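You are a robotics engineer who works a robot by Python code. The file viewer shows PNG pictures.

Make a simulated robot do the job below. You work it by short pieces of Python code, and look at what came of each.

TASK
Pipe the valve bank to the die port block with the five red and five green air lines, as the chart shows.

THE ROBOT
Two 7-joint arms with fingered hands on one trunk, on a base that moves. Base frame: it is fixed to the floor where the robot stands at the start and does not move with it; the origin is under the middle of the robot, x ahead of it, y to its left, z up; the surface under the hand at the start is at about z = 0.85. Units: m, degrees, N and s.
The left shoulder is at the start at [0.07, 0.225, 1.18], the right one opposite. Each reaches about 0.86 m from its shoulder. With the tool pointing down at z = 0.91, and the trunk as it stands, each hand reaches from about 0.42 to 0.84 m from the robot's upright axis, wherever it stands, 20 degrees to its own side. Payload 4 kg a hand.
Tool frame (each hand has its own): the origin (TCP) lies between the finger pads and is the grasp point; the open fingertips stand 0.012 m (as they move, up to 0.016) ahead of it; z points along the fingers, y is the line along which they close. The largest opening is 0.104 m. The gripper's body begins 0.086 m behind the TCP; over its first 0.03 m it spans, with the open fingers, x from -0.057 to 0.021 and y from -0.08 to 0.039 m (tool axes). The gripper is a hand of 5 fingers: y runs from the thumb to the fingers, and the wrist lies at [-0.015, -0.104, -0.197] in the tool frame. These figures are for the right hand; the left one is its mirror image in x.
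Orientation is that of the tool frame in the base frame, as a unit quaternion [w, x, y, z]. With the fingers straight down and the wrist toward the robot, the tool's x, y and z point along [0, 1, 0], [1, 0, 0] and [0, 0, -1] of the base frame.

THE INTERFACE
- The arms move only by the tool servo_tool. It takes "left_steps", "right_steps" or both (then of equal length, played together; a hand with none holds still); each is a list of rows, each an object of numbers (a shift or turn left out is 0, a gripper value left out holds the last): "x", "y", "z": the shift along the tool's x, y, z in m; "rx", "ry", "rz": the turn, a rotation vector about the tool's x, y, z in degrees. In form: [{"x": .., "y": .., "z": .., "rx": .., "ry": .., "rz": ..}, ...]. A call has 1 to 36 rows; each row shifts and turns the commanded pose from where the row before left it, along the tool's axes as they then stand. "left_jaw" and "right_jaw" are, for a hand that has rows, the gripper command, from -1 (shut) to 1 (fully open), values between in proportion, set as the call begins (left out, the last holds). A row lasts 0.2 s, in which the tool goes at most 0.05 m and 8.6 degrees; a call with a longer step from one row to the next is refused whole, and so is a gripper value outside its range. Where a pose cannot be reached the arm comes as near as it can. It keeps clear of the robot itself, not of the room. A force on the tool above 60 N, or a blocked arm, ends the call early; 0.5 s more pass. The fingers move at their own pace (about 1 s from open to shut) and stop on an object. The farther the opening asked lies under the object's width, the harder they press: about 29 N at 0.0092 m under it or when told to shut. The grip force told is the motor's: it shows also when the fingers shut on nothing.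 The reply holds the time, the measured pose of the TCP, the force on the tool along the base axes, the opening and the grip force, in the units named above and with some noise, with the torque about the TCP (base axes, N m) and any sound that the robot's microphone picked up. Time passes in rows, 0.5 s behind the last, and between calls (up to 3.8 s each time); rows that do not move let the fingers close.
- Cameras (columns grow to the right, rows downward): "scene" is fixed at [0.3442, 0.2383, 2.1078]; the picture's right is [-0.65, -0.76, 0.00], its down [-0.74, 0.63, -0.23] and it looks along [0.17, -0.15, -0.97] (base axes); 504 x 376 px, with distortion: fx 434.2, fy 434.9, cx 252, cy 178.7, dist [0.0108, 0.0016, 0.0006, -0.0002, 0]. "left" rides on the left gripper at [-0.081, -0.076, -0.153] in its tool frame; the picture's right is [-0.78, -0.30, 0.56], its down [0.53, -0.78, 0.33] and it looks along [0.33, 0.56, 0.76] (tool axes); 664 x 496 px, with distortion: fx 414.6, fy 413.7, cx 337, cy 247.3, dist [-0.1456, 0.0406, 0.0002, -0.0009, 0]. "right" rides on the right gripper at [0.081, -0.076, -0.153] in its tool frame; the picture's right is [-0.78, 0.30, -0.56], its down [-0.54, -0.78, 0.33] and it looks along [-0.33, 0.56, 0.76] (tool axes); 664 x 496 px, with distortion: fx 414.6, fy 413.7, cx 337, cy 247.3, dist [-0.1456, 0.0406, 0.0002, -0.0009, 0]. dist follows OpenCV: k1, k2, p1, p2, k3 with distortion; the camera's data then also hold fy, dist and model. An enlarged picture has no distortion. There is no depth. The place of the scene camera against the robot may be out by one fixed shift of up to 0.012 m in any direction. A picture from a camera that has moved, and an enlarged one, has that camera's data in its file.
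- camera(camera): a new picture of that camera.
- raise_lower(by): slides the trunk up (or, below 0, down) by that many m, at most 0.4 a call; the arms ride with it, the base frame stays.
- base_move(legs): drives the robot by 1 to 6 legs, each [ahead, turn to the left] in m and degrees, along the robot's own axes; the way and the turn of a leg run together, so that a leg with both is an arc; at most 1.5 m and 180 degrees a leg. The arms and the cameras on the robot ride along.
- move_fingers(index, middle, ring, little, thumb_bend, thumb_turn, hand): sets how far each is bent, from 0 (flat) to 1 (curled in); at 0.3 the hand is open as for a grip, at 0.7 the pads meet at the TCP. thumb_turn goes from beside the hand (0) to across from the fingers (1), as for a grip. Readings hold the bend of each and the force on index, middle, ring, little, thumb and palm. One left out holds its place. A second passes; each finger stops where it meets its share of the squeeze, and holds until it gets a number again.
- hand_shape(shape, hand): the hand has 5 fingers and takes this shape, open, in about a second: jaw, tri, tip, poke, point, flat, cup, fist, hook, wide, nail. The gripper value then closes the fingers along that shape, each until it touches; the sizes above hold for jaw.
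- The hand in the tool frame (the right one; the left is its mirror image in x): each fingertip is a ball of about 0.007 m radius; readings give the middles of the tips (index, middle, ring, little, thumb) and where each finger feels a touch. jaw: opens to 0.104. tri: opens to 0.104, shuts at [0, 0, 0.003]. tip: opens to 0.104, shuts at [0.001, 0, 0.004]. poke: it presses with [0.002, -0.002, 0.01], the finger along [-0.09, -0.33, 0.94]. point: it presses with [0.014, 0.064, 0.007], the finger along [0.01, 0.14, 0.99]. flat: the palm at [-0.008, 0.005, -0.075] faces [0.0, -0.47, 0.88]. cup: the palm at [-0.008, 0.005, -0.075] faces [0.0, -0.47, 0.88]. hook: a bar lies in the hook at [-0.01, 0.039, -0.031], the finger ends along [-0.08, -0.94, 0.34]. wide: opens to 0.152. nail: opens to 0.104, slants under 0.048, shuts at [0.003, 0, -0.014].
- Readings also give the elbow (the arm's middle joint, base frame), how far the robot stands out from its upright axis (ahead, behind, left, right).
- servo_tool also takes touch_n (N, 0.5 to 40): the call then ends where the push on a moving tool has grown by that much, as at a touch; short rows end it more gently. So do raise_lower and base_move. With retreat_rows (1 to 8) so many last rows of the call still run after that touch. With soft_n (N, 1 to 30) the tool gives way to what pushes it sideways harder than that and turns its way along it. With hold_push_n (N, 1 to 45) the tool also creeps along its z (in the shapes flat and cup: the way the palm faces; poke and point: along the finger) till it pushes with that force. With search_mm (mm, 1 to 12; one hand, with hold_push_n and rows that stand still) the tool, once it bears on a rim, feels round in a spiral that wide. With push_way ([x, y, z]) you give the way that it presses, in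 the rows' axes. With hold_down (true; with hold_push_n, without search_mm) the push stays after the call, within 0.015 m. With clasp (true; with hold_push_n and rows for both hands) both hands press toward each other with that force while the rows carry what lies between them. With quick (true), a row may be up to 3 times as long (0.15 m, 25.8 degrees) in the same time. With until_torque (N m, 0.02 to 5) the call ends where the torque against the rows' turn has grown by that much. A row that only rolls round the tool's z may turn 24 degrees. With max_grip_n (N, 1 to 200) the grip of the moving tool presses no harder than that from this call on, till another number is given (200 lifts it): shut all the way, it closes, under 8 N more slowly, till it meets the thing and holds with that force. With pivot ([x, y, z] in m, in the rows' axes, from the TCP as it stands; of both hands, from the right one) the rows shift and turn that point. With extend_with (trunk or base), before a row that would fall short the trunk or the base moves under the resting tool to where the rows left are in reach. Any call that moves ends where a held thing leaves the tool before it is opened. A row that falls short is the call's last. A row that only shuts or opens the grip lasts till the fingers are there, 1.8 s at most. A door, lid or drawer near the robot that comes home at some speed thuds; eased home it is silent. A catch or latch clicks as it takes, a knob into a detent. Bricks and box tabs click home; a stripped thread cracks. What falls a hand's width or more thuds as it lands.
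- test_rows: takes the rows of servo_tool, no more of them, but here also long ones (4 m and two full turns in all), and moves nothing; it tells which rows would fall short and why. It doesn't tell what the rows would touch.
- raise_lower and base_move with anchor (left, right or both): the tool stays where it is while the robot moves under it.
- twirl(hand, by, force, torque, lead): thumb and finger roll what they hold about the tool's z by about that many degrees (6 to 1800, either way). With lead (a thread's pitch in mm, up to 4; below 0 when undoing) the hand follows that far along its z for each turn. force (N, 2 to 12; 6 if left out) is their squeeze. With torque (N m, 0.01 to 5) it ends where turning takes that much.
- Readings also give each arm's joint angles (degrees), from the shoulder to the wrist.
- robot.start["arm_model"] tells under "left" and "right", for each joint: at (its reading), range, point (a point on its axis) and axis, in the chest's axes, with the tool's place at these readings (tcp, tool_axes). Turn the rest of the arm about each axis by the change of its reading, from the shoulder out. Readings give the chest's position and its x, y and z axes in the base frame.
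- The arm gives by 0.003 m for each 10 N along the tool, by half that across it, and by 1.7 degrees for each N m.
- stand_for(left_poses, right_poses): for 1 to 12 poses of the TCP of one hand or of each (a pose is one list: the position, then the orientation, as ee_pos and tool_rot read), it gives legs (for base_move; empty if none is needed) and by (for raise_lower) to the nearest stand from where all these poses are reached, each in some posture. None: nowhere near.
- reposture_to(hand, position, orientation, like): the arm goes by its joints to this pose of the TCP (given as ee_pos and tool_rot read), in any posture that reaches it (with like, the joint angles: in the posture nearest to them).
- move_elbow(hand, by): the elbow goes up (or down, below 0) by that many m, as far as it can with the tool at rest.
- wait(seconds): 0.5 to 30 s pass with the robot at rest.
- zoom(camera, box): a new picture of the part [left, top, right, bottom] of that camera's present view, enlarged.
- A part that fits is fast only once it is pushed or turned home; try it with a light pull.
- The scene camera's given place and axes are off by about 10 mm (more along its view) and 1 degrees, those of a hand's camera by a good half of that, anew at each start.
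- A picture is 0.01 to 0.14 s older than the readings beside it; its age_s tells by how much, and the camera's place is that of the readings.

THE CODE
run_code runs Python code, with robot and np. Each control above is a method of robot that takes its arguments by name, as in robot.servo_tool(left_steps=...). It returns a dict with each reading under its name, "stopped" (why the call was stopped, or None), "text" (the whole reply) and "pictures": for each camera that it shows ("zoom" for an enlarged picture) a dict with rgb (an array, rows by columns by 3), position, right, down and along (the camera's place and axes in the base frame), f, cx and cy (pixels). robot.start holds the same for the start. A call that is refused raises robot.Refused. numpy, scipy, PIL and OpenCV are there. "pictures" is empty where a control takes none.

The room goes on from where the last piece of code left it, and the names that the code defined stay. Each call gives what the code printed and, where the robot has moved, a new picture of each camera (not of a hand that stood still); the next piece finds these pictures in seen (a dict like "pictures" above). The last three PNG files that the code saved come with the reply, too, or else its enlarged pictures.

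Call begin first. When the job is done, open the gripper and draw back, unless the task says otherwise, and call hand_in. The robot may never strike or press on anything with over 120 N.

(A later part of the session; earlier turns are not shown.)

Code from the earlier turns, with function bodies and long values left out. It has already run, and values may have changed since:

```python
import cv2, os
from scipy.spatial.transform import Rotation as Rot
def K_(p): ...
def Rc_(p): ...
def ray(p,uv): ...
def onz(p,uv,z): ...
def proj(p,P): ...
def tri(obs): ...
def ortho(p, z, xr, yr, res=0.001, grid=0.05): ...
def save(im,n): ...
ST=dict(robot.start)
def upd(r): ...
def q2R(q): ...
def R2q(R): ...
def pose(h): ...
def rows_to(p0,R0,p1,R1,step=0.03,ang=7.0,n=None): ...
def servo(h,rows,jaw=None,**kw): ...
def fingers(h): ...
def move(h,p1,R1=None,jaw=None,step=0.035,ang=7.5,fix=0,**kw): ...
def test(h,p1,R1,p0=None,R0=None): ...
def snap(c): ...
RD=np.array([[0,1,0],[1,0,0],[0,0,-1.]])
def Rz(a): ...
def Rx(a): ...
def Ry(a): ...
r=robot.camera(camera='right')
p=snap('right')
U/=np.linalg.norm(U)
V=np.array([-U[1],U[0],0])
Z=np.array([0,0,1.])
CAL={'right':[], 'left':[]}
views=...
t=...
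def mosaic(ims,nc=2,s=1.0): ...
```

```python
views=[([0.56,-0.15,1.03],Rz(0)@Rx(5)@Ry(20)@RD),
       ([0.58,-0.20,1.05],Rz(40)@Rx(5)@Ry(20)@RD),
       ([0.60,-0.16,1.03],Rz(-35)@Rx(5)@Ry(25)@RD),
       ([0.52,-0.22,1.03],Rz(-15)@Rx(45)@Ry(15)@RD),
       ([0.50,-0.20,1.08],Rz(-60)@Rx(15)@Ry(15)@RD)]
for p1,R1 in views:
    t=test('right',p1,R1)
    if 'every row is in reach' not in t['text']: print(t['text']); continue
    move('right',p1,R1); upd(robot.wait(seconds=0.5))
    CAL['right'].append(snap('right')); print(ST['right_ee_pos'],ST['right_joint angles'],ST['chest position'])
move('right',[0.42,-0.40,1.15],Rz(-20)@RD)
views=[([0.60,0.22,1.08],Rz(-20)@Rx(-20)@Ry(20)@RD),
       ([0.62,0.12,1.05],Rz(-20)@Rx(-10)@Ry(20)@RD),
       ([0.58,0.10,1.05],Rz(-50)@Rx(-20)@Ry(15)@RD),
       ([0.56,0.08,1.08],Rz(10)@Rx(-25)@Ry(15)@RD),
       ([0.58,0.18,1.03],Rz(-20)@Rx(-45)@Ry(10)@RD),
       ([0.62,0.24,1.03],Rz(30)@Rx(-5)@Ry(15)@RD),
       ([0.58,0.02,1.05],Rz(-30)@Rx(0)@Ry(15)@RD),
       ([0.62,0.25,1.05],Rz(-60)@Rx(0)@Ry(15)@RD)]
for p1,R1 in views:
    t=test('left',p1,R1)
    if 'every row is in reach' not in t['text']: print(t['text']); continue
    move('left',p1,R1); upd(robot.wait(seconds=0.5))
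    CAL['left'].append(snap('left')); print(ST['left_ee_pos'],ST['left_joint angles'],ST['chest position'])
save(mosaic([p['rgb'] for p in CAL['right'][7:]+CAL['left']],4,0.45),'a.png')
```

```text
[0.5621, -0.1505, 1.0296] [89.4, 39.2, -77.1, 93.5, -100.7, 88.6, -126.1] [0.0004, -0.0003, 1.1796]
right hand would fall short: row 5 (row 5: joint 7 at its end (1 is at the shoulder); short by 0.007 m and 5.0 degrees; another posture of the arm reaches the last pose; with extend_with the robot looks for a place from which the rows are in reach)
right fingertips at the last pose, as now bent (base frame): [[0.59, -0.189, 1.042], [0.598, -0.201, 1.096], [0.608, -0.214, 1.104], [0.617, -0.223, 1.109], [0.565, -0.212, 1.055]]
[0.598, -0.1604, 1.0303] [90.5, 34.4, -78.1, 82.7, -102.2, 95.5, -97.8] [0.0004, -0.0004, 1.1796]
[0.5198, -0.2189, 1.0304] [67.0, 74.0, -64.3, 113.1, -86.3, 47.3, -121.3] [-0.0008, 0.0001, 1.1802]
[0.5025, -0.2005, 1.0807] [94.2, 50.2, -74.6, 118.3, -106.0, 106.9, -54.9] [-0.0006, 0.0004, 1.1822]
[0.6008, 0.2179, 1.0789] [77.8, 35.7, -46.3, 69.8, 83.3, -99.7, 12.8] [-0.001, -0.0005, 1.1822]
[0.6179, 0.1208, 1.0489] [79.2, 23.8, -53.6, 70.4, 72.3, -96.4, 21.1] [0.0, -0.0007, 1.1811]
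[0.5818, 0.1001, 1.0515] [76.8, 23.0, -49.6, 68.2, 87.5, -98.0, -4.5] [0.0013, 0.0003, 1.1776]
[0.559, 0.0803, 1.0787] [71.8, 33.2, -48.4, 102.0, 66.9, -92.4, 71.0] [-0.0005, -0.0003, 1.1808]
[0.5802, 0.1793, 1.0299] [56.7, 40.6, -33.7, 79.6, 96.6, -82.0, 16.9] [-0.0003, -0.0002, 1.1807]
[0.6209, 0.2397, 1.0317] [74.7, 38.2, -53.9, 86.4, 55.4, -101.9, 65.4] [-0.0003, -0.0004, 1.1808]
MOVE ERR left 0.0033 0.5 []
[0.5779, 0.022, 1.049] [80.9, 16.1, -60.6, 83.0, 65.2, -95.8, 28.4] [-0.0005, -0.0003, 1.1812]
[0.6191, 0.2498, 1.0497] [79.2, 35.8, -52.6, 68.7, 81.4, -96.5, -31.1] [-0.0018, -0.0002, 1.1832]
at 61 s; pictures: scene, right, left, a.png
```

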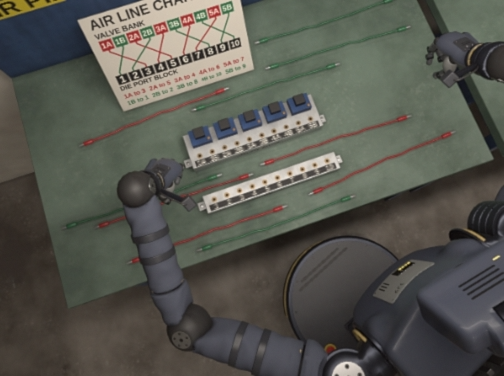

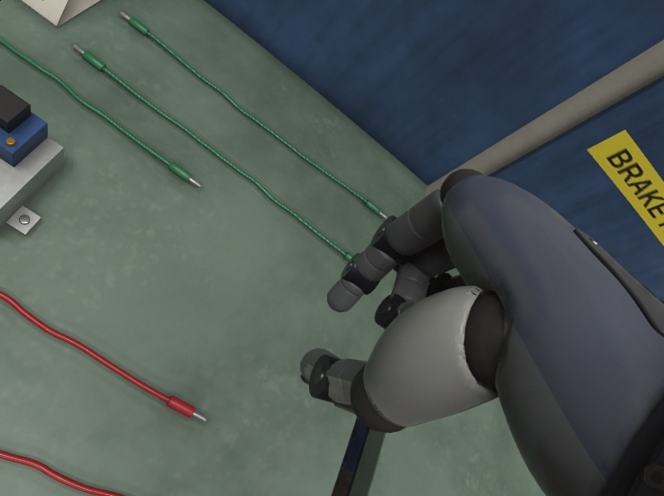

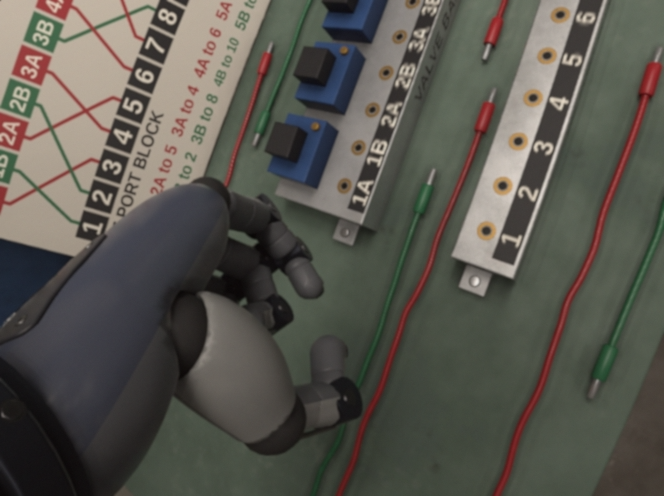

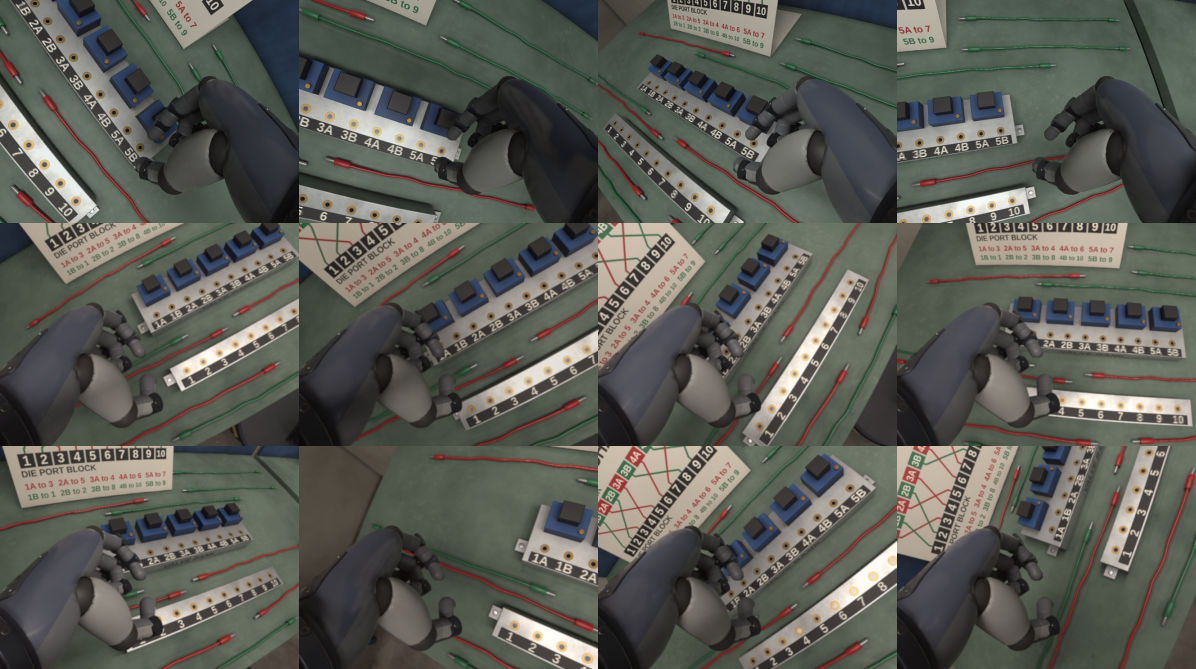

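```python
from scipy.optimize import least_squares
VN=['1A','1B','2A','2B','3A','3B','4A','4B','5A','5B']; DN=[str(i) for i in range(1,11)]
PORT={}
for i,n in enumerate(VN): PORT[n]=np.array([0.7009,0.1361,0.876])+U*0.039*i
for i,n in enumerate(DN): PORT[n]=np.array([0.5725,0.189,0.876])+U*0.039*i
def patch(p,C,e1,e2,half,res):
    s=np.arange(-half,half+res/2,res); A,B=np.meshgrid(s,s)
    Pw=C+A.ravel()[:,None]*e1+B.ravel()[:,None]*e2
    uv=proj(p,Pw).astype(np.float32).reshape(A.shape+(2,))
    return cv2.remap(p['rgb'],uv[...,0],uv[...,1],cv2.INTER_CUBIC),s
def find_ring(p,C,half=0.022,res=0.00025,ro=0.0078,ri=0.0043,n=None):
    e1,e2=U,-V
    if n is not None: e2=np.cross(U,n)
    uv=proj(p,C)[0];H,W=p['rgb'].shape[:2]
    if not(12<uv[0]<W-12 and 12<uv[1]<H-12): return None
    im,s=patch(p,C,e1,e2,half,res); f=im.astype(np.float32)
    b=(f[...,0]+f[...,1])/2-f[...,2]; b=np.where(f[...,0]>1.5*f[...,1],0,b).astype(np.float32)
    k=int(0.0105/res); t=np.arange(-k,k+1)*res; rr=np.hypot(*np.meshgrid(t,t))
    T=cv2.GaussianBlur(((rr<ro)&(rr>ri)).astype(np.float32),(0,0),2)
    m=cv2.matchTemplate(b,T,cv2.TM_CCOEFF_NORMED)
    _,mx,_,(j,i)=cv2.minMaxLoc(m)
    if not(0<i<m.shape[0]-1 and 0<j<m.shape[1]-1): return None
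    dj=0.5*(m[i,j-1]-m[i,j+1])/(m[i,j-1]-2*m[i,j]+m[i,j+1]); di=0.5*(m[i-1,j]-m[i+1,j])/(m[i-1,j]-2*m[i,j]+m[i+1,j])
    Pw=C+(s[0]+(j+dj+k)*res)*e1+(s[0]+(i+di+k)*res)*e2
    return proj(p,Pw)[0],mx,Pw
OBS=[]
for h in CAL:
    for k,p in enumerate(CAL[h]):
        for n,C in PORT.items():
            o=find_ring(p,C)
            if o and o[1]>0.8: OBS.append((h,k,n,o[0],o[1]))
print(len(OBS),{n:sum(o[2]==n for o in OBS) for n in PORT})
MNT={}
for h in CAL:
    MNT[h]=(np.mean([p['tR'].T@(p['position']-p['tp']) for p in CAL[h]],0),Rot.from_matrix([p['tR'].T@Rc_(p) for p in CAL[h]]).mean().as_matrix())
    print(h,MNT[h][0],np.std([p['tR'].T@(p['position']-p['tp']) for p in CAL[h]],0))
def corr(p,x):
    q=dict(p); R=Rc_(p); q['position']=p['position']+R@x[:3]; R2=R@Rot.from_rotvec(x[3:6]).as_matrix()
    q['right'],q['down'],q['along']=R2.T; return q
names=list(PORT)
def resid(x):
    cx={'right':x[:6],'left':x[6:12]}; Pp=x[12:].reshape(-1,3); out=[]; cache={}
    for h,k,n,uv,s in OBS:
        if (h,k) not in cache: cache[h,k]=proj(corr(CAL[h][k],cx[h]),Pp)
        out+=list(cache[h,k][names.index(n)]-uv)
    return np.array(out)
x0=np.r_[np.zeros(12),np.array([PORT[n] for n in names]).ravel()]
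sol=least_squares(resid,x0,loss='soft_l1',f_scale=0.5,x_scale=0.001)
print('rms',np.sqrt(np.mean(sol.fun**2)),np.median(abs(sol.fun)),abs(sol.fun).max()); print(sol.x[:6],sol.x[6:12])
for n,Pp in zip(names,sol.x[12:].reshape(-1,3)): print(n,Pp,round(Pp@U,4),round(Pp@V,4))
e=sol.fun.reshape(-1,2)
for h in CAL:
    for k in range(len(CAL[h])):
        idx=[i for i,o in enumerate(OBS) if o[:2]==(h,k)]
        if idx: print(h,k,len(idx),e[idx].mean(0).round(2),e[idx].std(0).round(2))
```

```text
245 {'1A': 9, '1B': 10, '2A': 14, '2B': 13, '3A': 14, '3B': 13, '4A': 12, '4B': 11, '5A': 10, '5B': 9, '1': 13, '2': 13, '3': 14, '4': 16, '5': 15, '6': 17, '7': 15, '8': 10, '9': 8, '10': 9}
right [ 0.0813 -0.0767 -0.153 ] [0.0009 0.0008 0.0007]
left [-0.081  -0.0768 -0.1535] [0.0013 0.0006 0.0006]
rms 0.743288412767212 0.464466663019806 2.2267943497413967
[ 0.0051 -0.0008  0.001   0.0015 -0.013  -0.0018] [ 0.0007 -0.002  -0.0092  0.0007  0.0044  0.0028]
1A [0.6929 0.1331 0.8904] -0.3763 0.5968
1B [0.6787 0.0978 0.8904] -0.3383 0.5965
2A [0.6647 0.0625 0.8911] -0.3002 0.5963
2B [0.6504 0.0273 0.8913] -0.2622 0.5958
3A [ 0.6364 -0.0082  0.8911] -0.2241 0.5957
3B [ 0.6224 -0.0436  0.8906] -0.1861 0.5956
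4A [ 0.6085 -0.0794  0.8902] -0.1476 0.5957
4B [ 0.5944 -0.1149  0.8903] -0.1095 0.5955
5A [ 0.5804 -0.1502  0.89  ] -0.0714 0.5952
5B [ 0.5663 -0.1856  0.8895] -0.0334 0.595
1 [0.5674 0.183  0.8909] -0.377 0.4618
2 [0.5533 0.1476 0.8909] -0.339 0.4615
3 [0.5393 0.1122 0.891 ] -0.3008 0.4614
4 [0.5252 0.0767 0.8909] -0.2627 0.4612
5 [0.5112 0.0414 0.8905] -0.2247 0.461
6 [0.497  0.0061 0.8905] -0.1867 0.4607
7 [ 0.4831 -0.0293  0.8904] -0.1486 0.4606
8 [ 0.4687 -0.0648  0.8898] -0.1103 0.4601
9 [ 0.4547 -0.1005  0.8899] -0.072 0.46
10 [ 0.4406 -0.1359  0.8897] -0.0339 0.4598
right 0 16 [0.1  0.14] [0.25 0.33]
right 1 13 [-0.59  0.46] [0.14 0.3 ]
right 2 10 [-0.79 -0.84] [0.22 0.16]
right 3 8 [-0.21  0.84] [0.18 0.33]
right 4 13 [ 0.24 -0.44] [0.32 0.2 ]
right 5 10 [ 0.73 -0.12] [0.09 0.27]
right 6 16 [ 0.31 -1.34] [0.4  0.67]
right 7 13 [1.06 0.84] [0.53 0.44]
right 8 3 [ 0.31 -1.45] [0.04 0.09]
right 9 18 [-0.2  0.1] [0.4  0.15]
right 10 10 [-0.62  0.16] [0.37 0.13]
left 0 18 [ 0.93 -0.96] [0.24 0.2 ]
left 1 15 [0.31 0.84] [0.28 0.35]
left 2 17 [-0.16  1.58] [0.21 0.16]
left 3 15 [-0.43  0.06] [0.2  0.25]
left 4 16 [-0.16  0.47] [0.22 0.17]
left 5 6 [-0.44 -0.64] [0.38 0.39]
left 6 17 [-0.31 -1.05] [0.28 0.55]
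left 7 11 [ 0.39 -0.35] [0.31 0.29]
at 61 s; pictures: none, as the robot has not moved
```

```python
def viatool(p,h):
    q=dict(p); q['position']=p['tp']+p['tR']@MNT[h][0]; R=p['tR']@MNT[h][1]; q['right'],q['down'],q['along']=R.T; return q
def ports_from(y):
    a=y[3]; u=np.array([np.cos(a),np.sin(a),0]); v=np.array([-u[1],u[0],0])
    o=np.array(y[:3])
    return np.array([o+u*y[4]*i for i in range(10)]+[o+u*(y[4]*i+y[6])-v*y[5]+Z*y[7] for i in range(10)])
def fit(mode):
    C={h:[(p if mode==0 else viatool(p,h)) for p in CAL[h]] for h in CAL}
    if mode==2:
        for h in C:
            for q,p in zip(C[h],CAL[h]):
                q['position']=(q['position']+p['position'])/2
                q['right'],q['down'],q['along']=Rot.from_matrix([Rc_(q),Rc_(p)]).mean().as_matrix().T
    def resid(x):
        cx={'right':x[:6],'left':x[6:12]}; Pp=ports_from(x[12:]); out=[]; cache={}
        for h,k,n,uv,s in OBS:
            if (h,k) not in cache: cache[h,k]=proj(corr(C[h][k],cx[h]),Pp)
            out+=list(cache[h,k][names.index(n)]-uv)
        return np.array(out)
    x0=np.r_[np.zeros(12),0.6929,0.1331,0.89,np.arctan2(U[1],U[0]),0.038,0.135,0,0]
    sol=least_squares(resid,x0,loss='soft_l1',f_scale=1,x_scale=0.001)
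    print(mode,'rms',np.sqrt(np.mean(sol.fun**2)),sol.x[:6],sol.x[6:12],sol.x[12:])
    return sol
sols=[fit(m) for m in (0,1,2)]
for h in CAL:
    for p in CAL[h]:
        print(h,(p['tR'].T@(p['position']-p['tp'])-MNT[h][0]),np.degrees(Rot.from_matrix(MNT[h][1].T@p['tR'].T@Rc_(p)).as_rotvec()).round(2))
for i in range(3):
    upd(robot.wait(seconds=0.5)); p=snap('right'); print(p['position'],p['along'],p['tp'],ST['right_tool_rot'])
```

```text
0 rms 0.7454705000117551 [ 0.0048 -0.0008  0.001   0.0012 -0.0121 -0.0019] [ 0.     -0.0016 -0.0091  0.0015  0.0066  0.0022] [ 0.6927  0.1331  0.8908 -1.9493  0.0381  0.1349  0.0001 -0.0001]
1 rms 0.5946525502963218 [ 0.0035 -0.0019  0.0019 -0.0014 -0.0085 -0.0023] [ 0.0014 -0.0029 -0.0067 -0.0021  0.0041  0.0019] [ 0.6929  0.1324  0.8897 -1.9498  0.0379  0.1347  0.      0.0003]
2 rms 0.4557870590359906 [ 0.004  -0.0012  0.0012  0.0003 -0.0099 -0.0023] [ 0.0007 -0.0022 -0.0079 -0.0001  0.0056  0.0019] [ 0.6927  0.1327  0.8904 -1.9495  0.038   0.1348  0.0001 -0.    ]
right [ 0.0009 -0.0006  0.0007] [-0.06  0.07 -0.1 ]
right [-0.0002  0.0006 -0.0008] [0.07 0.04 0.01]
right [ 0.0004 -0.0005 -0.0004] [-0.07  0.12  0.08]
right [0.0009 0.0014 0.001 ] [-0.11 -0.01 -0.1 ]
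right [-0.0012 -0.0006  0.0004] [-0.07 -0.06  0.22]
right [0.0008 0.0008 0.0002] [-0.04 -0.07  0.14]
right [-0.001  -0.0011  0.0013] [ 0.07  0.04 -0.03]
right [-0.0001 -0.0002 -0.0011] [ 0.04 -0.08  0.08]
right [ 0.0014 -0.001  -0.0001] [ 0.04 -0.   -0.13]
right [-0.0006  0.0008 -0.0009] [ 0.03 -0.1  -0.01]
right [-0.0013  0.0005 -0.0004] [ 0.09  0.06 -0.15]
left [0.0009 0.0001 0.0011] [-0.16 -0.04 -0.04]
left [-0.0003  0.0004 -0.0006] [-0.05 -0.07 -0.11]
left [-0.0017  0.001   0.0001] [-0.01  0.04  0.06]
left [-0.0019  0.0006 -0.0007] [-0.02 -0.06  0.13]
left [-0.0009  0.      0.0006] [ 0.11 -0.07  0.15]
left [ 0.0009 -0.0007 -0.0007] [ 0.12  0.   -0.02]
left [ 0.001  -0.0005  0.0003] [ 0.    0.11 -0.1 ]
left [ 0.002  -0.0008 -0.0002] [ 0.01  0.09 -0.06]
[ 0.375  -0.2985  1.3043] [ 0.4107 -0.4991 -0.763 ] [ 0.4205 -0.3992  1.1512] [-0.001, 0.818, 0.575, 0.003]
[ 0.375  -0.2986  1.3042] [ 0.4107 -0.4991 -0.763 ] [ 0.4205 -0.3993  1.1512] [-0.001, 0.818, 0.575, 0.003]
[ 0.375  -0.2986  1.3042] [ 0.4107 -0.4991 -0.763 ] [ 0.4205 -0.3993  1.1512] [-0.001, 0.818, 0.575, 0.003]
at 63 s; pictures: scene
```

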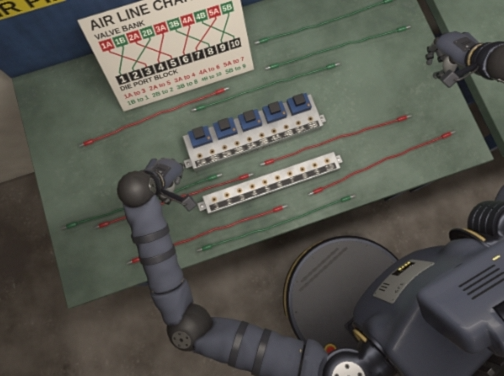

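```python
XC={'right':sols[2].x[:6],'left':sols[2].x[6:12]}
y=sols[2].x[12:]; Pp=ports_from(y)
for n,q in zip(names,Pp): PORT[n]=q.copy(); PORT[n][2]=0.890
U=np.array([np.cos(y[3]),np.sin(y[3]),0]);V=np.array([-U[1],U[0],0]); print(U,V,np.degrees(y[3]))
def W(u,v,z): return U*u+V*v+Z*z
def T(P): P=np.array(P); return np.array([P@U,P@V,P@Z]).T
def fixcam(p,h):
    if h=='scene': return p
    p=dict(p)
    if 'tp' not in p: p['tp'],p['tR']=pose(h)
    q=viatool(p,h)
    q['position']=(q['position']+p['position'])/2
    q['right'],q['down'],q['along']=Rot.from_matrix([Rc_(q),Rc_(p)]).mean().as_matrix().T
    q=corr(q,XC[h])
    # best tool pose
    Rm=MNT[h][1]@Rot.from_rotvec(XC[h][3:]).as_matrix(); pm=MNT[h][0]+MNT[h][1]@XC[h][:3]
    q['tR']=Rc_(q)@Rm.T; q['tp']=q['position']-q['tR']@pm; q['h']=h
    return q
def cam(h): return fixcam(robot.camera(camera=h)['pictures'][h],h)
def zoom(h,box):
    return fixcam(robot.zoom(camera=h,box=[float(b) for b in box])['pictures']['zoom'],h)
def zoomat(h,P,half=0.04,p=None):
    if p is None: p=cam(h)
    uv=proj(p,P)[0]; d=(np.array(P)-p['position'])@p['along']; H,Wd=p['rgb'].shape[:2]
    hw=min(max(p['f']*half/d,Wd/12),Wd/2-1); hh=hw*H/Wd
    cx=np.clip(uv[0],hw,Wd-hw); cy=np.clip(uv[1],hh,H-hh)
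    return zoom(h,[cx-hw,cy-hh,cx+hw,cy+hh])
def top(p,z,ur,vr,res=0.001,grid=0.05,lines=False):
    us=np.arange(ur[0],ur[1],res); vs=np.arange(vr[1],vr[0],-res)
    A,B=np.meshgrid(us,vs)
    uv=proj(p,A.ravel()[:,None]*U+B.ravel()[:,None]*V+Z*z).astype(np.float32).reshape(A.shape+(2,))
    im=cv2.remap(p['rgb'],uv[...,0],uv[...,1],cv2.INTER_CUBIC)
    if grid:
        f='%.2f' if grid>=0.01 else '%.3f'
        for x in np.arange(np.ceil(vr[0]/grid)*grid,vr[1],grid):
            r=int(round((vr[1]-x)/res)); cv2.line(im,(0,r),(8,r),(255,255,0),1); cv2.putText(im,f%x,(10,r+4),0,0.35,(255,255,0),1)
        for y in np.arange(np.ceil(ur[0]/grid)*grid,ur[1],grid):
            c=int(round((y-ur[0])/res)); cv2.line(im,(c,0),(c,8),(255,255,0),1); cv2.putText(im,f%y,(c-14,20),0,0.35,(255,255,0),1)
    return im
# scene camera: fit to ports
ps=robot.zoom(camera='scene',box=[170,90,350,225])['pictures']['zoom']
ob=[(n,find_ring(ps,PORT[n],half=0.03)) for n in PORT]
print([(n,T(o[2]-PORT[n]).round(3)[:2].tolist(),round(o[1],2)) for n,o in ob if o])
c=fixcam(CAL['right'][6],'right')
save(top(c,0.855,(-0.30,-0.14),(0.49,0.56),0.0002,0.01),'a.png')
save(top(cam('scene'),0.855,(-0.9,0.5),(0.25,1.05),0.0013,0.1),'b.png')
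```

```text
[-0.3697 -0.9291  0.    ] [ 0.9291 -0.3697  0.    ] -111.69940520726801
[('1A', [0.006, -0.004], 0.44), ('1B', [0.006, 0.003], 0.6), ('2A', [0.007, -0.0], 0.4), ('2B', [-0.002, 0.002], 0.52), ('3A', [0.008, 0.0], 0.37), ('3B', [-0.002, 0.004], 0.43), ('4A', [-0.0, 0.005], 0.43), ('4B', [-0.001, 0.005], 0.53), ('5A', [0.009, 0.002], 0.39), ('5B', [-0.0, 0.006], 0.51), ('6', [0.004, 0.003], 0.38), ('7', [0.008, -0.001], 0.37), ('8', [0.003, 0.003], 0.37), ('9', [0.003, 0.003], 0.38), ('10', [0.011, 0.003], 0.32)]
at 63 s; pictures: a.png, b.png
```

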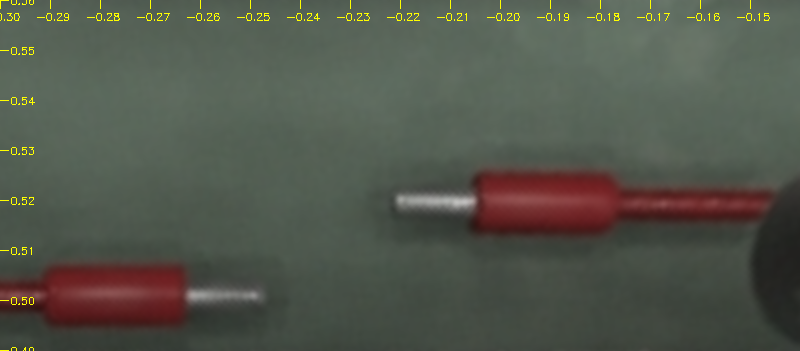

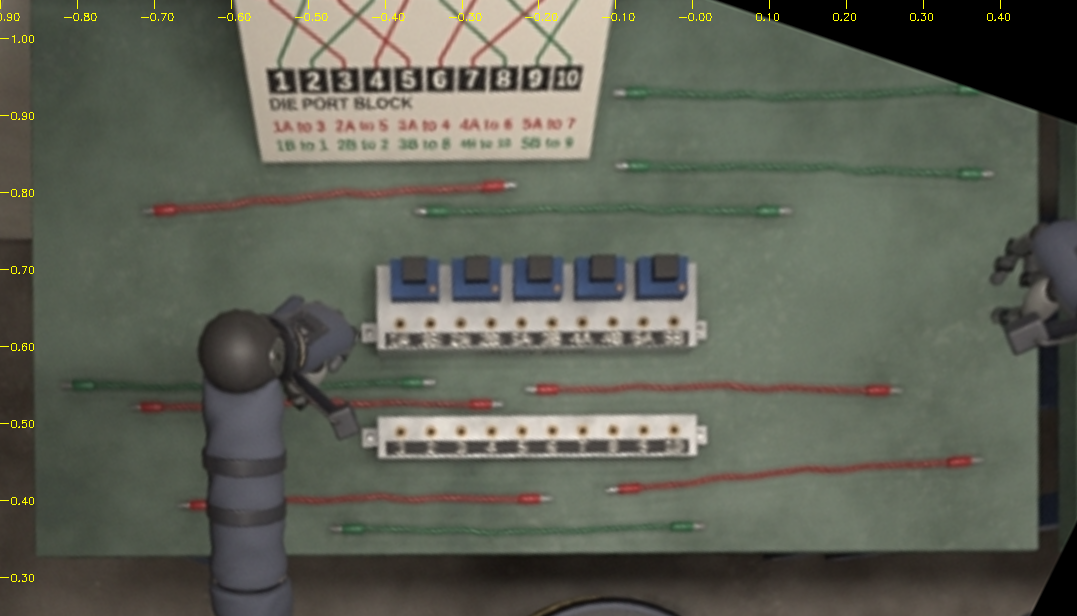

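```python
ob=[(n,find_ring(ps,PORT[n]+V*0.024,half=0.02)) for n in PORT]
print([(n,T(o[2]-PORT[n]).round(3)[:2].tolist(),round(o[1],2)) for n,o in ob if o])
ob=[(n,o[0]) for n,o in ob if o and o[1]>0.6]
f=lambda x: np.r_[np.concatenate([proj(corr(ps,x),PORT[n])[0]-uv for n,uv in ob]),x[:3]/0.012,x[3:]/0.015]
s=least_squares(f,np.zeros(6),x_scale=0.01); print(s.x,np.abs(s.fun).max()); XC['scene']=s.x
_fixcam=fixcam
def fixcam(p,h): return corr(p,XC['scene']) if h=='scene' else _fixcam(p,h)
save(top(cam('scene'),0.856,(-0.9,0.5),(0.25,1.05),0.0013,0.1),'b.png')
# table-aligned tool orientation
RT=np.array([-U,V,-Z]).T
print(RT, np.linalg.det(RT))
print(robot.stand_for(right_poses=[list(W(-0.2,0.6,0.92))+R2q(RT)])['text'])
```

```text
[('1A', [0.001, 0.023], 0.97), ('1B', [0.001, 0.023], 0.97), ('2A', [0.001, 0.023], 0.97), ('2B', [0.002, 0.024], 0.97), ('3A', [0.002, 0.024], 0.97), ('3B', [0.002, 0.024], 0.97), ('4A', [0.003, 0.024], 0.97), ('4B', [0.003, 0.025], 0.97), ('5A', [0.004, 0.025], 0.97), ('5B', [0.004, 0.025], 0.97), ('1', [0.001, 0.021], 0.97), ('2', [0.002, 0.022], 0.97), ('3', [0.002, 0.022], 0.97), ('4', [0.002, 0.022], 0.97), ('5', [0.003, 0.022], 0.97), ('6', [0.003, 0.023], 0.97), ('7', [0.003, 0.023], 0.97), ('8', [0.004, 0.023], 0.97), ('9', [0.004, 0.023], 0.97), ('10', [0.005, 0.024], 0.97)]
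[ 0.0035  0.0061  0.0059 -0.0122  0.0013  0.0061] 0.8161721231463108
[[ 0.3697  0.9291 -0.    ]
 [ 0.9291 -0.3697 -0.    ]
 [-0.      0.     -1.    ]] 1.0
legs: []
by: 0.0
at 63 s; pictures: scene, b.png
```

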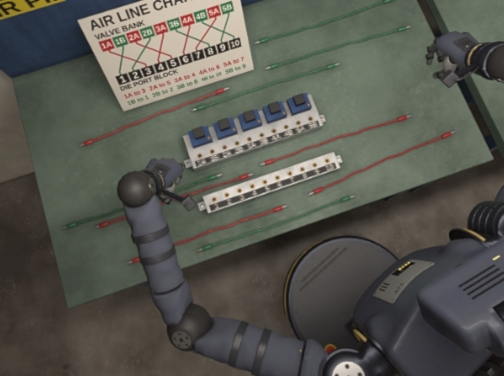

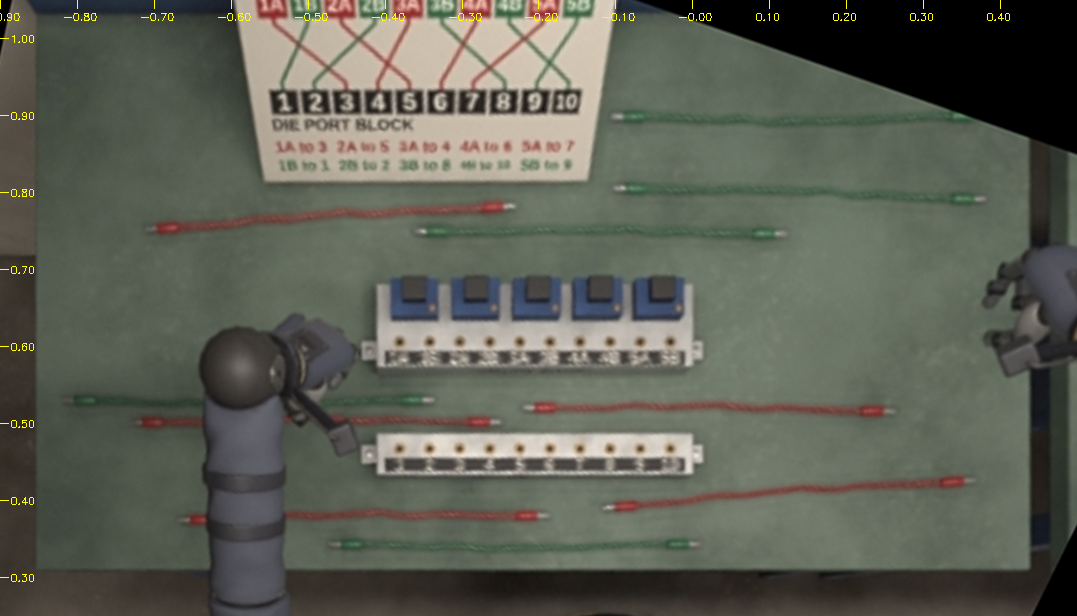

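```python
AM=robot.start['arm_model']
def fk(h,q,full=False):
    m=AM[h]; R=np.eye(3); t=np.zeros(3); pts=[]; axs=[]
    for i in range(7):
        a=np.array(m['axis'][i]); a=a/np.linalg.norm(a); pt=np.array(m['point'][i])
        pts.append(R@pt+t); axs.append(R@a)
        Ri=Rot.from_rotvec(a*np.radians(q[i]-m['at'][i])).as_matrix()
        t=R@(pt-Ri@pt)+t; R=R@Ri
    p=R@np.array(m['tcp'])+t; Rt=R@np.array(m['tool_axes']).T
    return (p,Rt,np.array(pts),np.array(axs)) if full else (p,Rt)
def chest(): return np.array(ST['chest position']),np.array(ST['chest axes']).T
for h in ('left','right'):
    c,Rc=chest(); p,R=fk(h,ST[h+'_joint angles']); print(c+Rc@p,pose(h)[0],np.degrees(Rot.from_matrix((Rc@R).T@pose(h)[1]).magnitude()))
move('left',[0.50,0.28,1.17],RD)
move('right',[0.50,-0.25,1.17],RD)
r=upd(robot.base_move(legs=[[0,-21.7]])); print(r['text'])
```

```text
[0.6184 0.2494 1.0492] [0.6191 0.2496 1.0496] 0.0880574996323673
[ 0.4179 -0.4004  1.15  ] [ 0.4205 -0.3993  1.1512] 0.18743911316335482
MOVE ERR right 0.0036 0.3 []
time_s: 68.6
left_ee_pos: [0.5696, 0.0725, 1.1732]
left_tool_rot: [-0.002, 0.829, 0.559, -0.001]
left_ft_force: [0.0, -0.1, -0.1]
left_torque: [-0.02, -0.01, 0.05]
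left_grip_width: 0.02
left_finger_force: 0.0
left_shape: nail
left_bend: [0.72, 0.93, 0.95, 0.96, 0.5, 1.0]
left_finger forces: [0.0, 0.0, 0.0, 0.0, 0.0, 0.1]
left_fingertips: [[-0.0036, 0.0174, -0.0127], [0.0088, -0.0035, -0.0466], [0.0257, -0.007, -0.0548], [0.0365, -0.0082, -0.0619], [-0.0024, -0.0188, -0.0145]]
left_joint angles: [82.7, 57.0, -43.3, 113.9, 72.0, -105.4, 45.0]
left_elbow: [0.4292, 0.3605, 1.172]
right_ee_pos: [0.3701, -0.4193, 1.1661]
right_tool_rot: [0.002, 0.83, 0.558, -0.001]
right_ft_force: [-0.3, 0.6, 1.4]
right_torque: [-0.03, -0.01, 0.01]
right_grip_width: 0.0202
right_finger_force: 0.0
right_shape: tip
right_bend: [0.62, 0.93, 0.95, 0.96, 0.63, 1.0]
right_finger forces: [0.0, 0.0, 0.0, 0.0, 0.0, 0.1]
right_fingertips: [[-0.0006, 0.0177, 0.0043], [-0.0093, -0.0026, -0.0468], [-0.0243, -0.0073, -0.0559], [-0.0365, -0.0089, -0.0618], [-0.0001, -0.0193, 0.0031]]
right_joint angles: [102.2, 59.9, -69.5, 115.8, -101.7, 94.2, -126.8]
right_elbow: [0.0373, -0.5567, 1.228]
trunk travel left (down, up): [-0.678, 0.262]
robot x, y, heading: [-0.001, 0.0021, -22.1]
stands out: [0.561, 0.27, 0.575, 0.574]
chest position: [0.0014, 0.0014, 1.1831]
chest axes: [[0.9266, -0.3762, -0.0002], [0.3762, 0.9266, -0.001], [0.0006, 0.0008, 1.0]]
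at 69 s; pictures: scene, right, left
```

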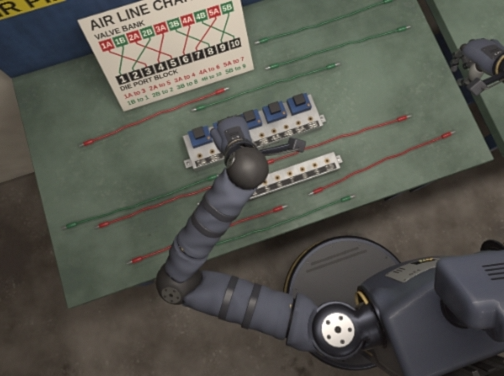

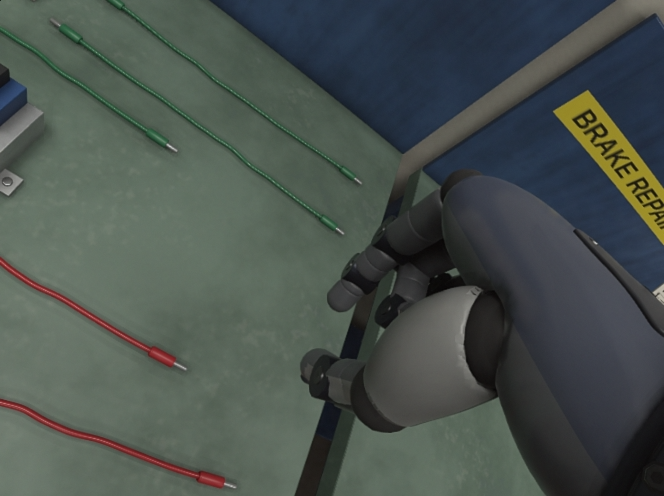

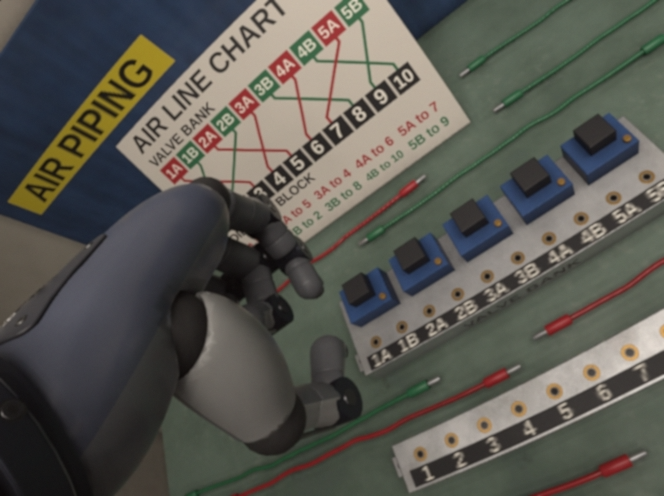

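```python
def portcheck(p,ns=None,half=0.016):
    out={}
    for n in (ns or PORT):
        o=find_ring(p,PORT[n],half=half)
        if o and o[1]>0.8: out[n]=T(o[2]-PORT[n])[:2]
    return out
pc=portcheck(cam('left')); print(len(pc),np.mean(list(pc.values()),0),np.std(list(pc.values()),0))
def rU(a): return Rot.from_rotvec(U*np.radians(a)).as_matrix()
def rV(a): return Rot.from_rotvec(V*np.radians(a)).as_matrix()
upd(robot.hand_shape(shape='tip',hand='left')); servo('left',[{}]*3,jaw=-0.75)
# right camera looks left at the left hand
Rr=rV(55)@rU(20)@RT
print(T((Rr@MNT['right'][1]).T))
t=test('right',W(0.10,0.58,1.15),Rr); print(t['text'])
```

```text
17 [-0.0007  0.0003] [0.0002 0.0002]
[[ 0.9568  0.0871 -0.2775]
 [-0.167  -0.6167 -0.7693]
 [-0.2382  0.7824 -0.5755]]
every row is in reach
right fingertips at the last pose, as now bent (base frame): [[0.518, -0.315, 1.152], [0.47, -0.338, 1.168], [0.458, -0.349, 1.159], [0.451, -0.358, 1.152], [0.49, -0.294, 1.145]]
at 72 s; pictures: scene, left
```

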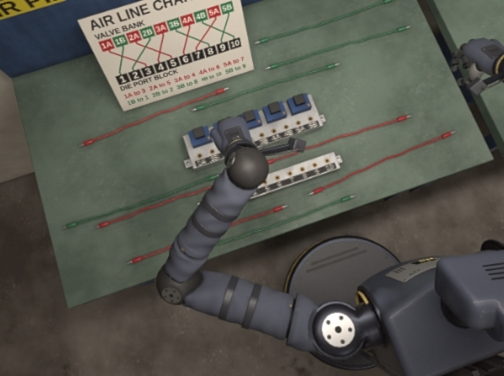

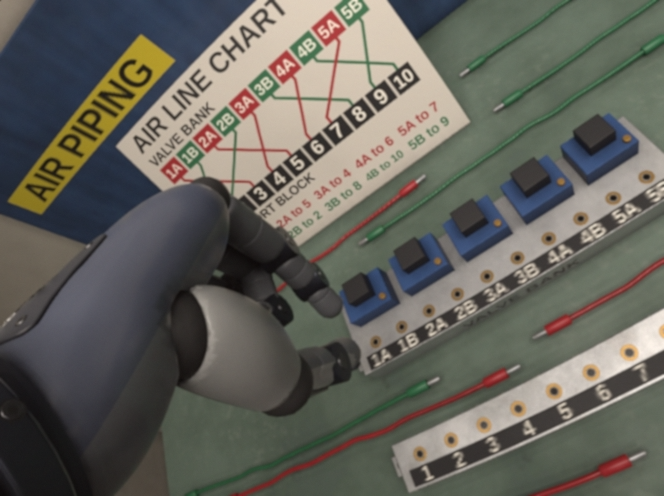

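```python
def _rod(a,th):
    K=np.array([[0,-a[2],a[1]],[a[2],0,-a[0]],[-a[1],a[0],0]]); return np.eye(3)+np.sin(th)*K+(1-np.cos(th))*K@K
_AM={h:(np.array(AM[h]['axis'])/np.linalg.norm(AM[h]['axis'],axis=1,keepdims=True),np.array(AM[h]['point']),np.array(AM[h]['at']),np.array(AM[h]['tcp']),np.array(AM[h]['tool_axes']).T,np.array(AM[h]['range'])) for h in AM}
def fk(h,q,full=False):
    ax,pt,at,tcp,ta,rg=_AM[h]; R=np.eye(3); t=np.zeros(3); pts=np.zeros((7,3)); axs=np.zeros((7,3))
    for i in range(7):
        pts[i]=R@pt[i]+t; axs[i]=R@ax[i]; Ri=_rod(ax[i],np.radians(q[i]-at[i])); t=R@(pt[i]-Ri@pt[i])+t; R=R@Ri
    return (R@tcp+t,R@ta,pts,axs) if full else (R@tcp+t,R@ta)
def ik(h,P,R,q0=None,ch=None,it=60,mar=4):
    c,Rc=ch or chest(); Pl=Rc.T@(P-c); Rl=Rc.T@R; rg=_AM[h][5]
    q=np.array(ST[h+'_joint angles'] if q0 is None else q0,float); lo=rg[:,0]+mar; hi=rg[:,1]-mar
    for k in range(it):
        p,Rt,pts,axs=fk(h,q,True); e=np.r_[Pl-p,0.3*cv2.Rodrigues(Rl@Rt.T)[0].ravel()]
        if np.linalg.norm(e)<5e-4: return q
        J=np.r_[np.cross(axs,p-pts).T,0.3*axs.T]
        for _ in range(2):
            dq=np.degrees(J.T@np.linalg.solve(J@J.T+1e-4*np.eye(6),e))
            bad=((q>=hi-1e-6)&(dq>0))|((q<=lo+1e-6)&(dq<0))
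            if not bad.any(): break
            J[:,bad]=0
        dq*=min(1,15/max(abs(dq).max(),1e-9)); q=np.clip(q+dq,lo,hi)
    return None
CM={h:(MNT[h][0]+MNT[h][1]@XC[h][:3],MNT[h][1]@Rot.from_rotvec(XC[h][3:]).as_matrix()) for h in MNT}
def lookpose(h,P,d,dist,roll,px=None):
    # camera sees P along direction d at pixel px
    if px is None: px=(200,200) if h=='right' else (470,200)
    d=np.array(d,float)/np.linalg.norm(d)
    rc=np.array([(px[0]-337)/414.6,(px[1]-247)/414,1]); rc/=np.linalg.norm(rc); rt=CM[h][1]@rc
    R0=Rot.align_vectors([d],[rt])[0].as_matrix(); R=Rot.from_rotvec(d*np.radians(roll)).as_matrix()@R0
    return np.array(P)-d*dist-R@CM[h][0],R
def bestlook(h,P,d,dist,zmin=0.97,px=None):
    best=None; q0=np.array(ST[h+'_joint angles'])
    for roll in range(0,360,15):
        p,R=lookpose(h,P,d,dist,roll,px)
        if p[2]<zmin: continue
        q=ik(h,p,R,it=30,mar=8)
        if q is not None:
            c=np.linalg.norm(q-q0)
            if best is None or c<best[0]: best=(c,p,R,q)
    return best
Pl=pose('left')[0]+Z*0.04
for d in (-U,V):
    b=bestlook('right',Pl,d,0.36); print(b and (b[0],T(b[1]),T(b[2].T),b[3]))
```

```text
(np.float64(93.56220799679208), array([-0.0884,  0.4706,  1.1401]), array([[ 0.0084,  0.2111,  0.9774],
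       [-0.5107,  0.8413, -0.1773],
       [-0.8597, -0.4976,  0.1149]]), array([  55.8184,   30.781 ,  -56.6931,  104.3955,  -64.1442,   30.5659, -125.8532]))
None
at 72 s; pictures: none, as the robot has not moved
```

```python
b=bestlook('right',Pl,-U,0.42); print(T(b[1]))
t=test('right',b[1],b[2]); print(t['text'])
move('right',b[1],b[2]); upd(robot.wait(seconds=0.5))
def toolview(p,h,plane,res=0.0005,rng=((-0.12,0.12),(-0.2,0.03))):
    tp,tR=pose(h); a=np.arange(*rng[0],res); bz=np.arange(*rng[1],res); A,B=np.meshgrid(a,bz)
    e=tR[:,0] if plane=='xz' else tR[:,1]
    uv=proj(p,tp+A.ravel()[:,None]*e+B.ravel()[:,None]*tR[:,2]).astype(np.float32).reshape(A.shape+(2,))
    im=cv2.remap(p['rgb'],uv[...,0],uv[...,1],cv2.INTER_CUBIC); im=np.clip(im*1.5,0,255).astype(np.uint8)
    for x in np.arange(np.ceil(rng[0][0]/0.02)*0.02,rng[0][1],0.02):
        c=int((x-rng[0][0])/res); cv2.putText(im,'%d'%round(x*1000),(c-8,10),0,0.35,(255,255,0),1)
        for z in np.arange(np.ceil(rng[1][0]/0.02)*0.02,rng[1][1],0.02):
            r=int((z-rng[1][0])/res); cv2.circle(im,(c,r),1,(255,255,0),-1); cv2.putText(im,'%d'%round(z*1000),(0,r+4),0,0.35,(255,255,0),1)
    return im
z1=zoomat('right',Pl+Z*0.03,0.17); im1=toolview(z1,'left','yz')
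pl=pose('left')[0]
t=test('left',pl,Rz(-85)@RT); print(t['text'])
move('left',pl,Rz(-85)@RT)
z2=zoomat('right',Pl+Z*0.03,0.17); im2=toolview(z2,'left','xz')
save(mosaic([im1,im2]),'a.png')
```

```text
[-0.0284  0.453   1.1506]
every row is in reach
right fingertips at the last pose, as now bent (base frame): [[0.447, -0.134, 1.146], [0.431, -0.185, 1.134], [0.421, -0.192, 1.119], [0.416, -0.196, 1.107], [0.415, -0.142, 1.16]]
every row is in reach
left fingertips at the last pose, as now bent (base frame): [[0.565, 0.059, 1.168], [0.579, 0.073, 1.219], [0.595, 0.071, 1.227], [0.606, 0.069, 1.234], [0.573, 0.085, 1.169]]
at 78 s; pictures: scene, right, left, a.png
```

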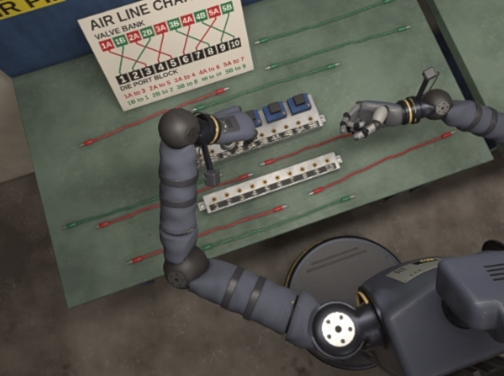

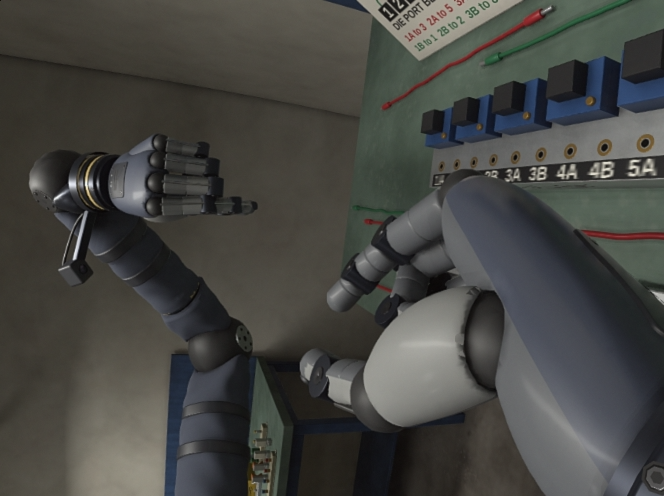

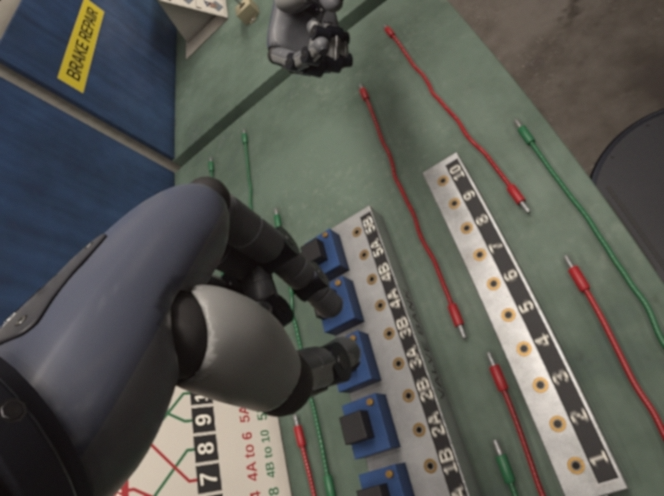

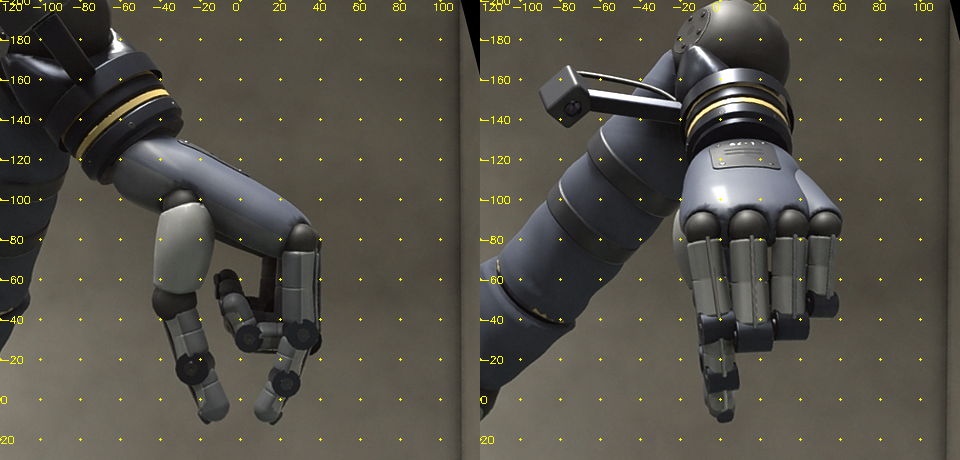

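```python
TH=45
def graspR(h,a,b,th=TH):
    # a: plug axis toward the tip, b: unit vector (perp. to a) toward the hand's body
    a=np.array(a,float);a/=np.linalg.norm(a); b=np.array(b,float); b=b-a*(a@b); b/=np.linalg.norm(b)
    s,c=np.sin(np.radians(th)),np.cos(np.radians(th))
    z=a*c-b*s; x=-a*s-b*c
    if h=='left': x=-x
    return np.array([x,np.cross(z,x),z]).T
move('left',W(-0.33,0.50,1.15),RT)
Rg=graspR('right',U,Z); print(T(Rg.T))
print(test('right',W(0.235,0.516,0.96),Rg)['text'])
print(ik('right',W(0.235,0.516,0.86),Rg))
```

```text
[[-0.7071 -0.     -0.7071]
 [ 0.      1.      0.    ]
 [ 0.7071  0.     -0.7071]]
every row is in reach
right fingertips at the last pose, as now bent (base frame): [[0.406, -0.417, 0.956], [0.398, -0.382, 0.999], [0.393, -0.385, 1.016], [0.39, -0.389, 1.029], [0.373, -0.403, 0.957]]
[  80.7106   31.0026 -113.6269  107.9627 -151.1858  101.8673 -108.6717]
at 81 s; pictures: scene, left
```

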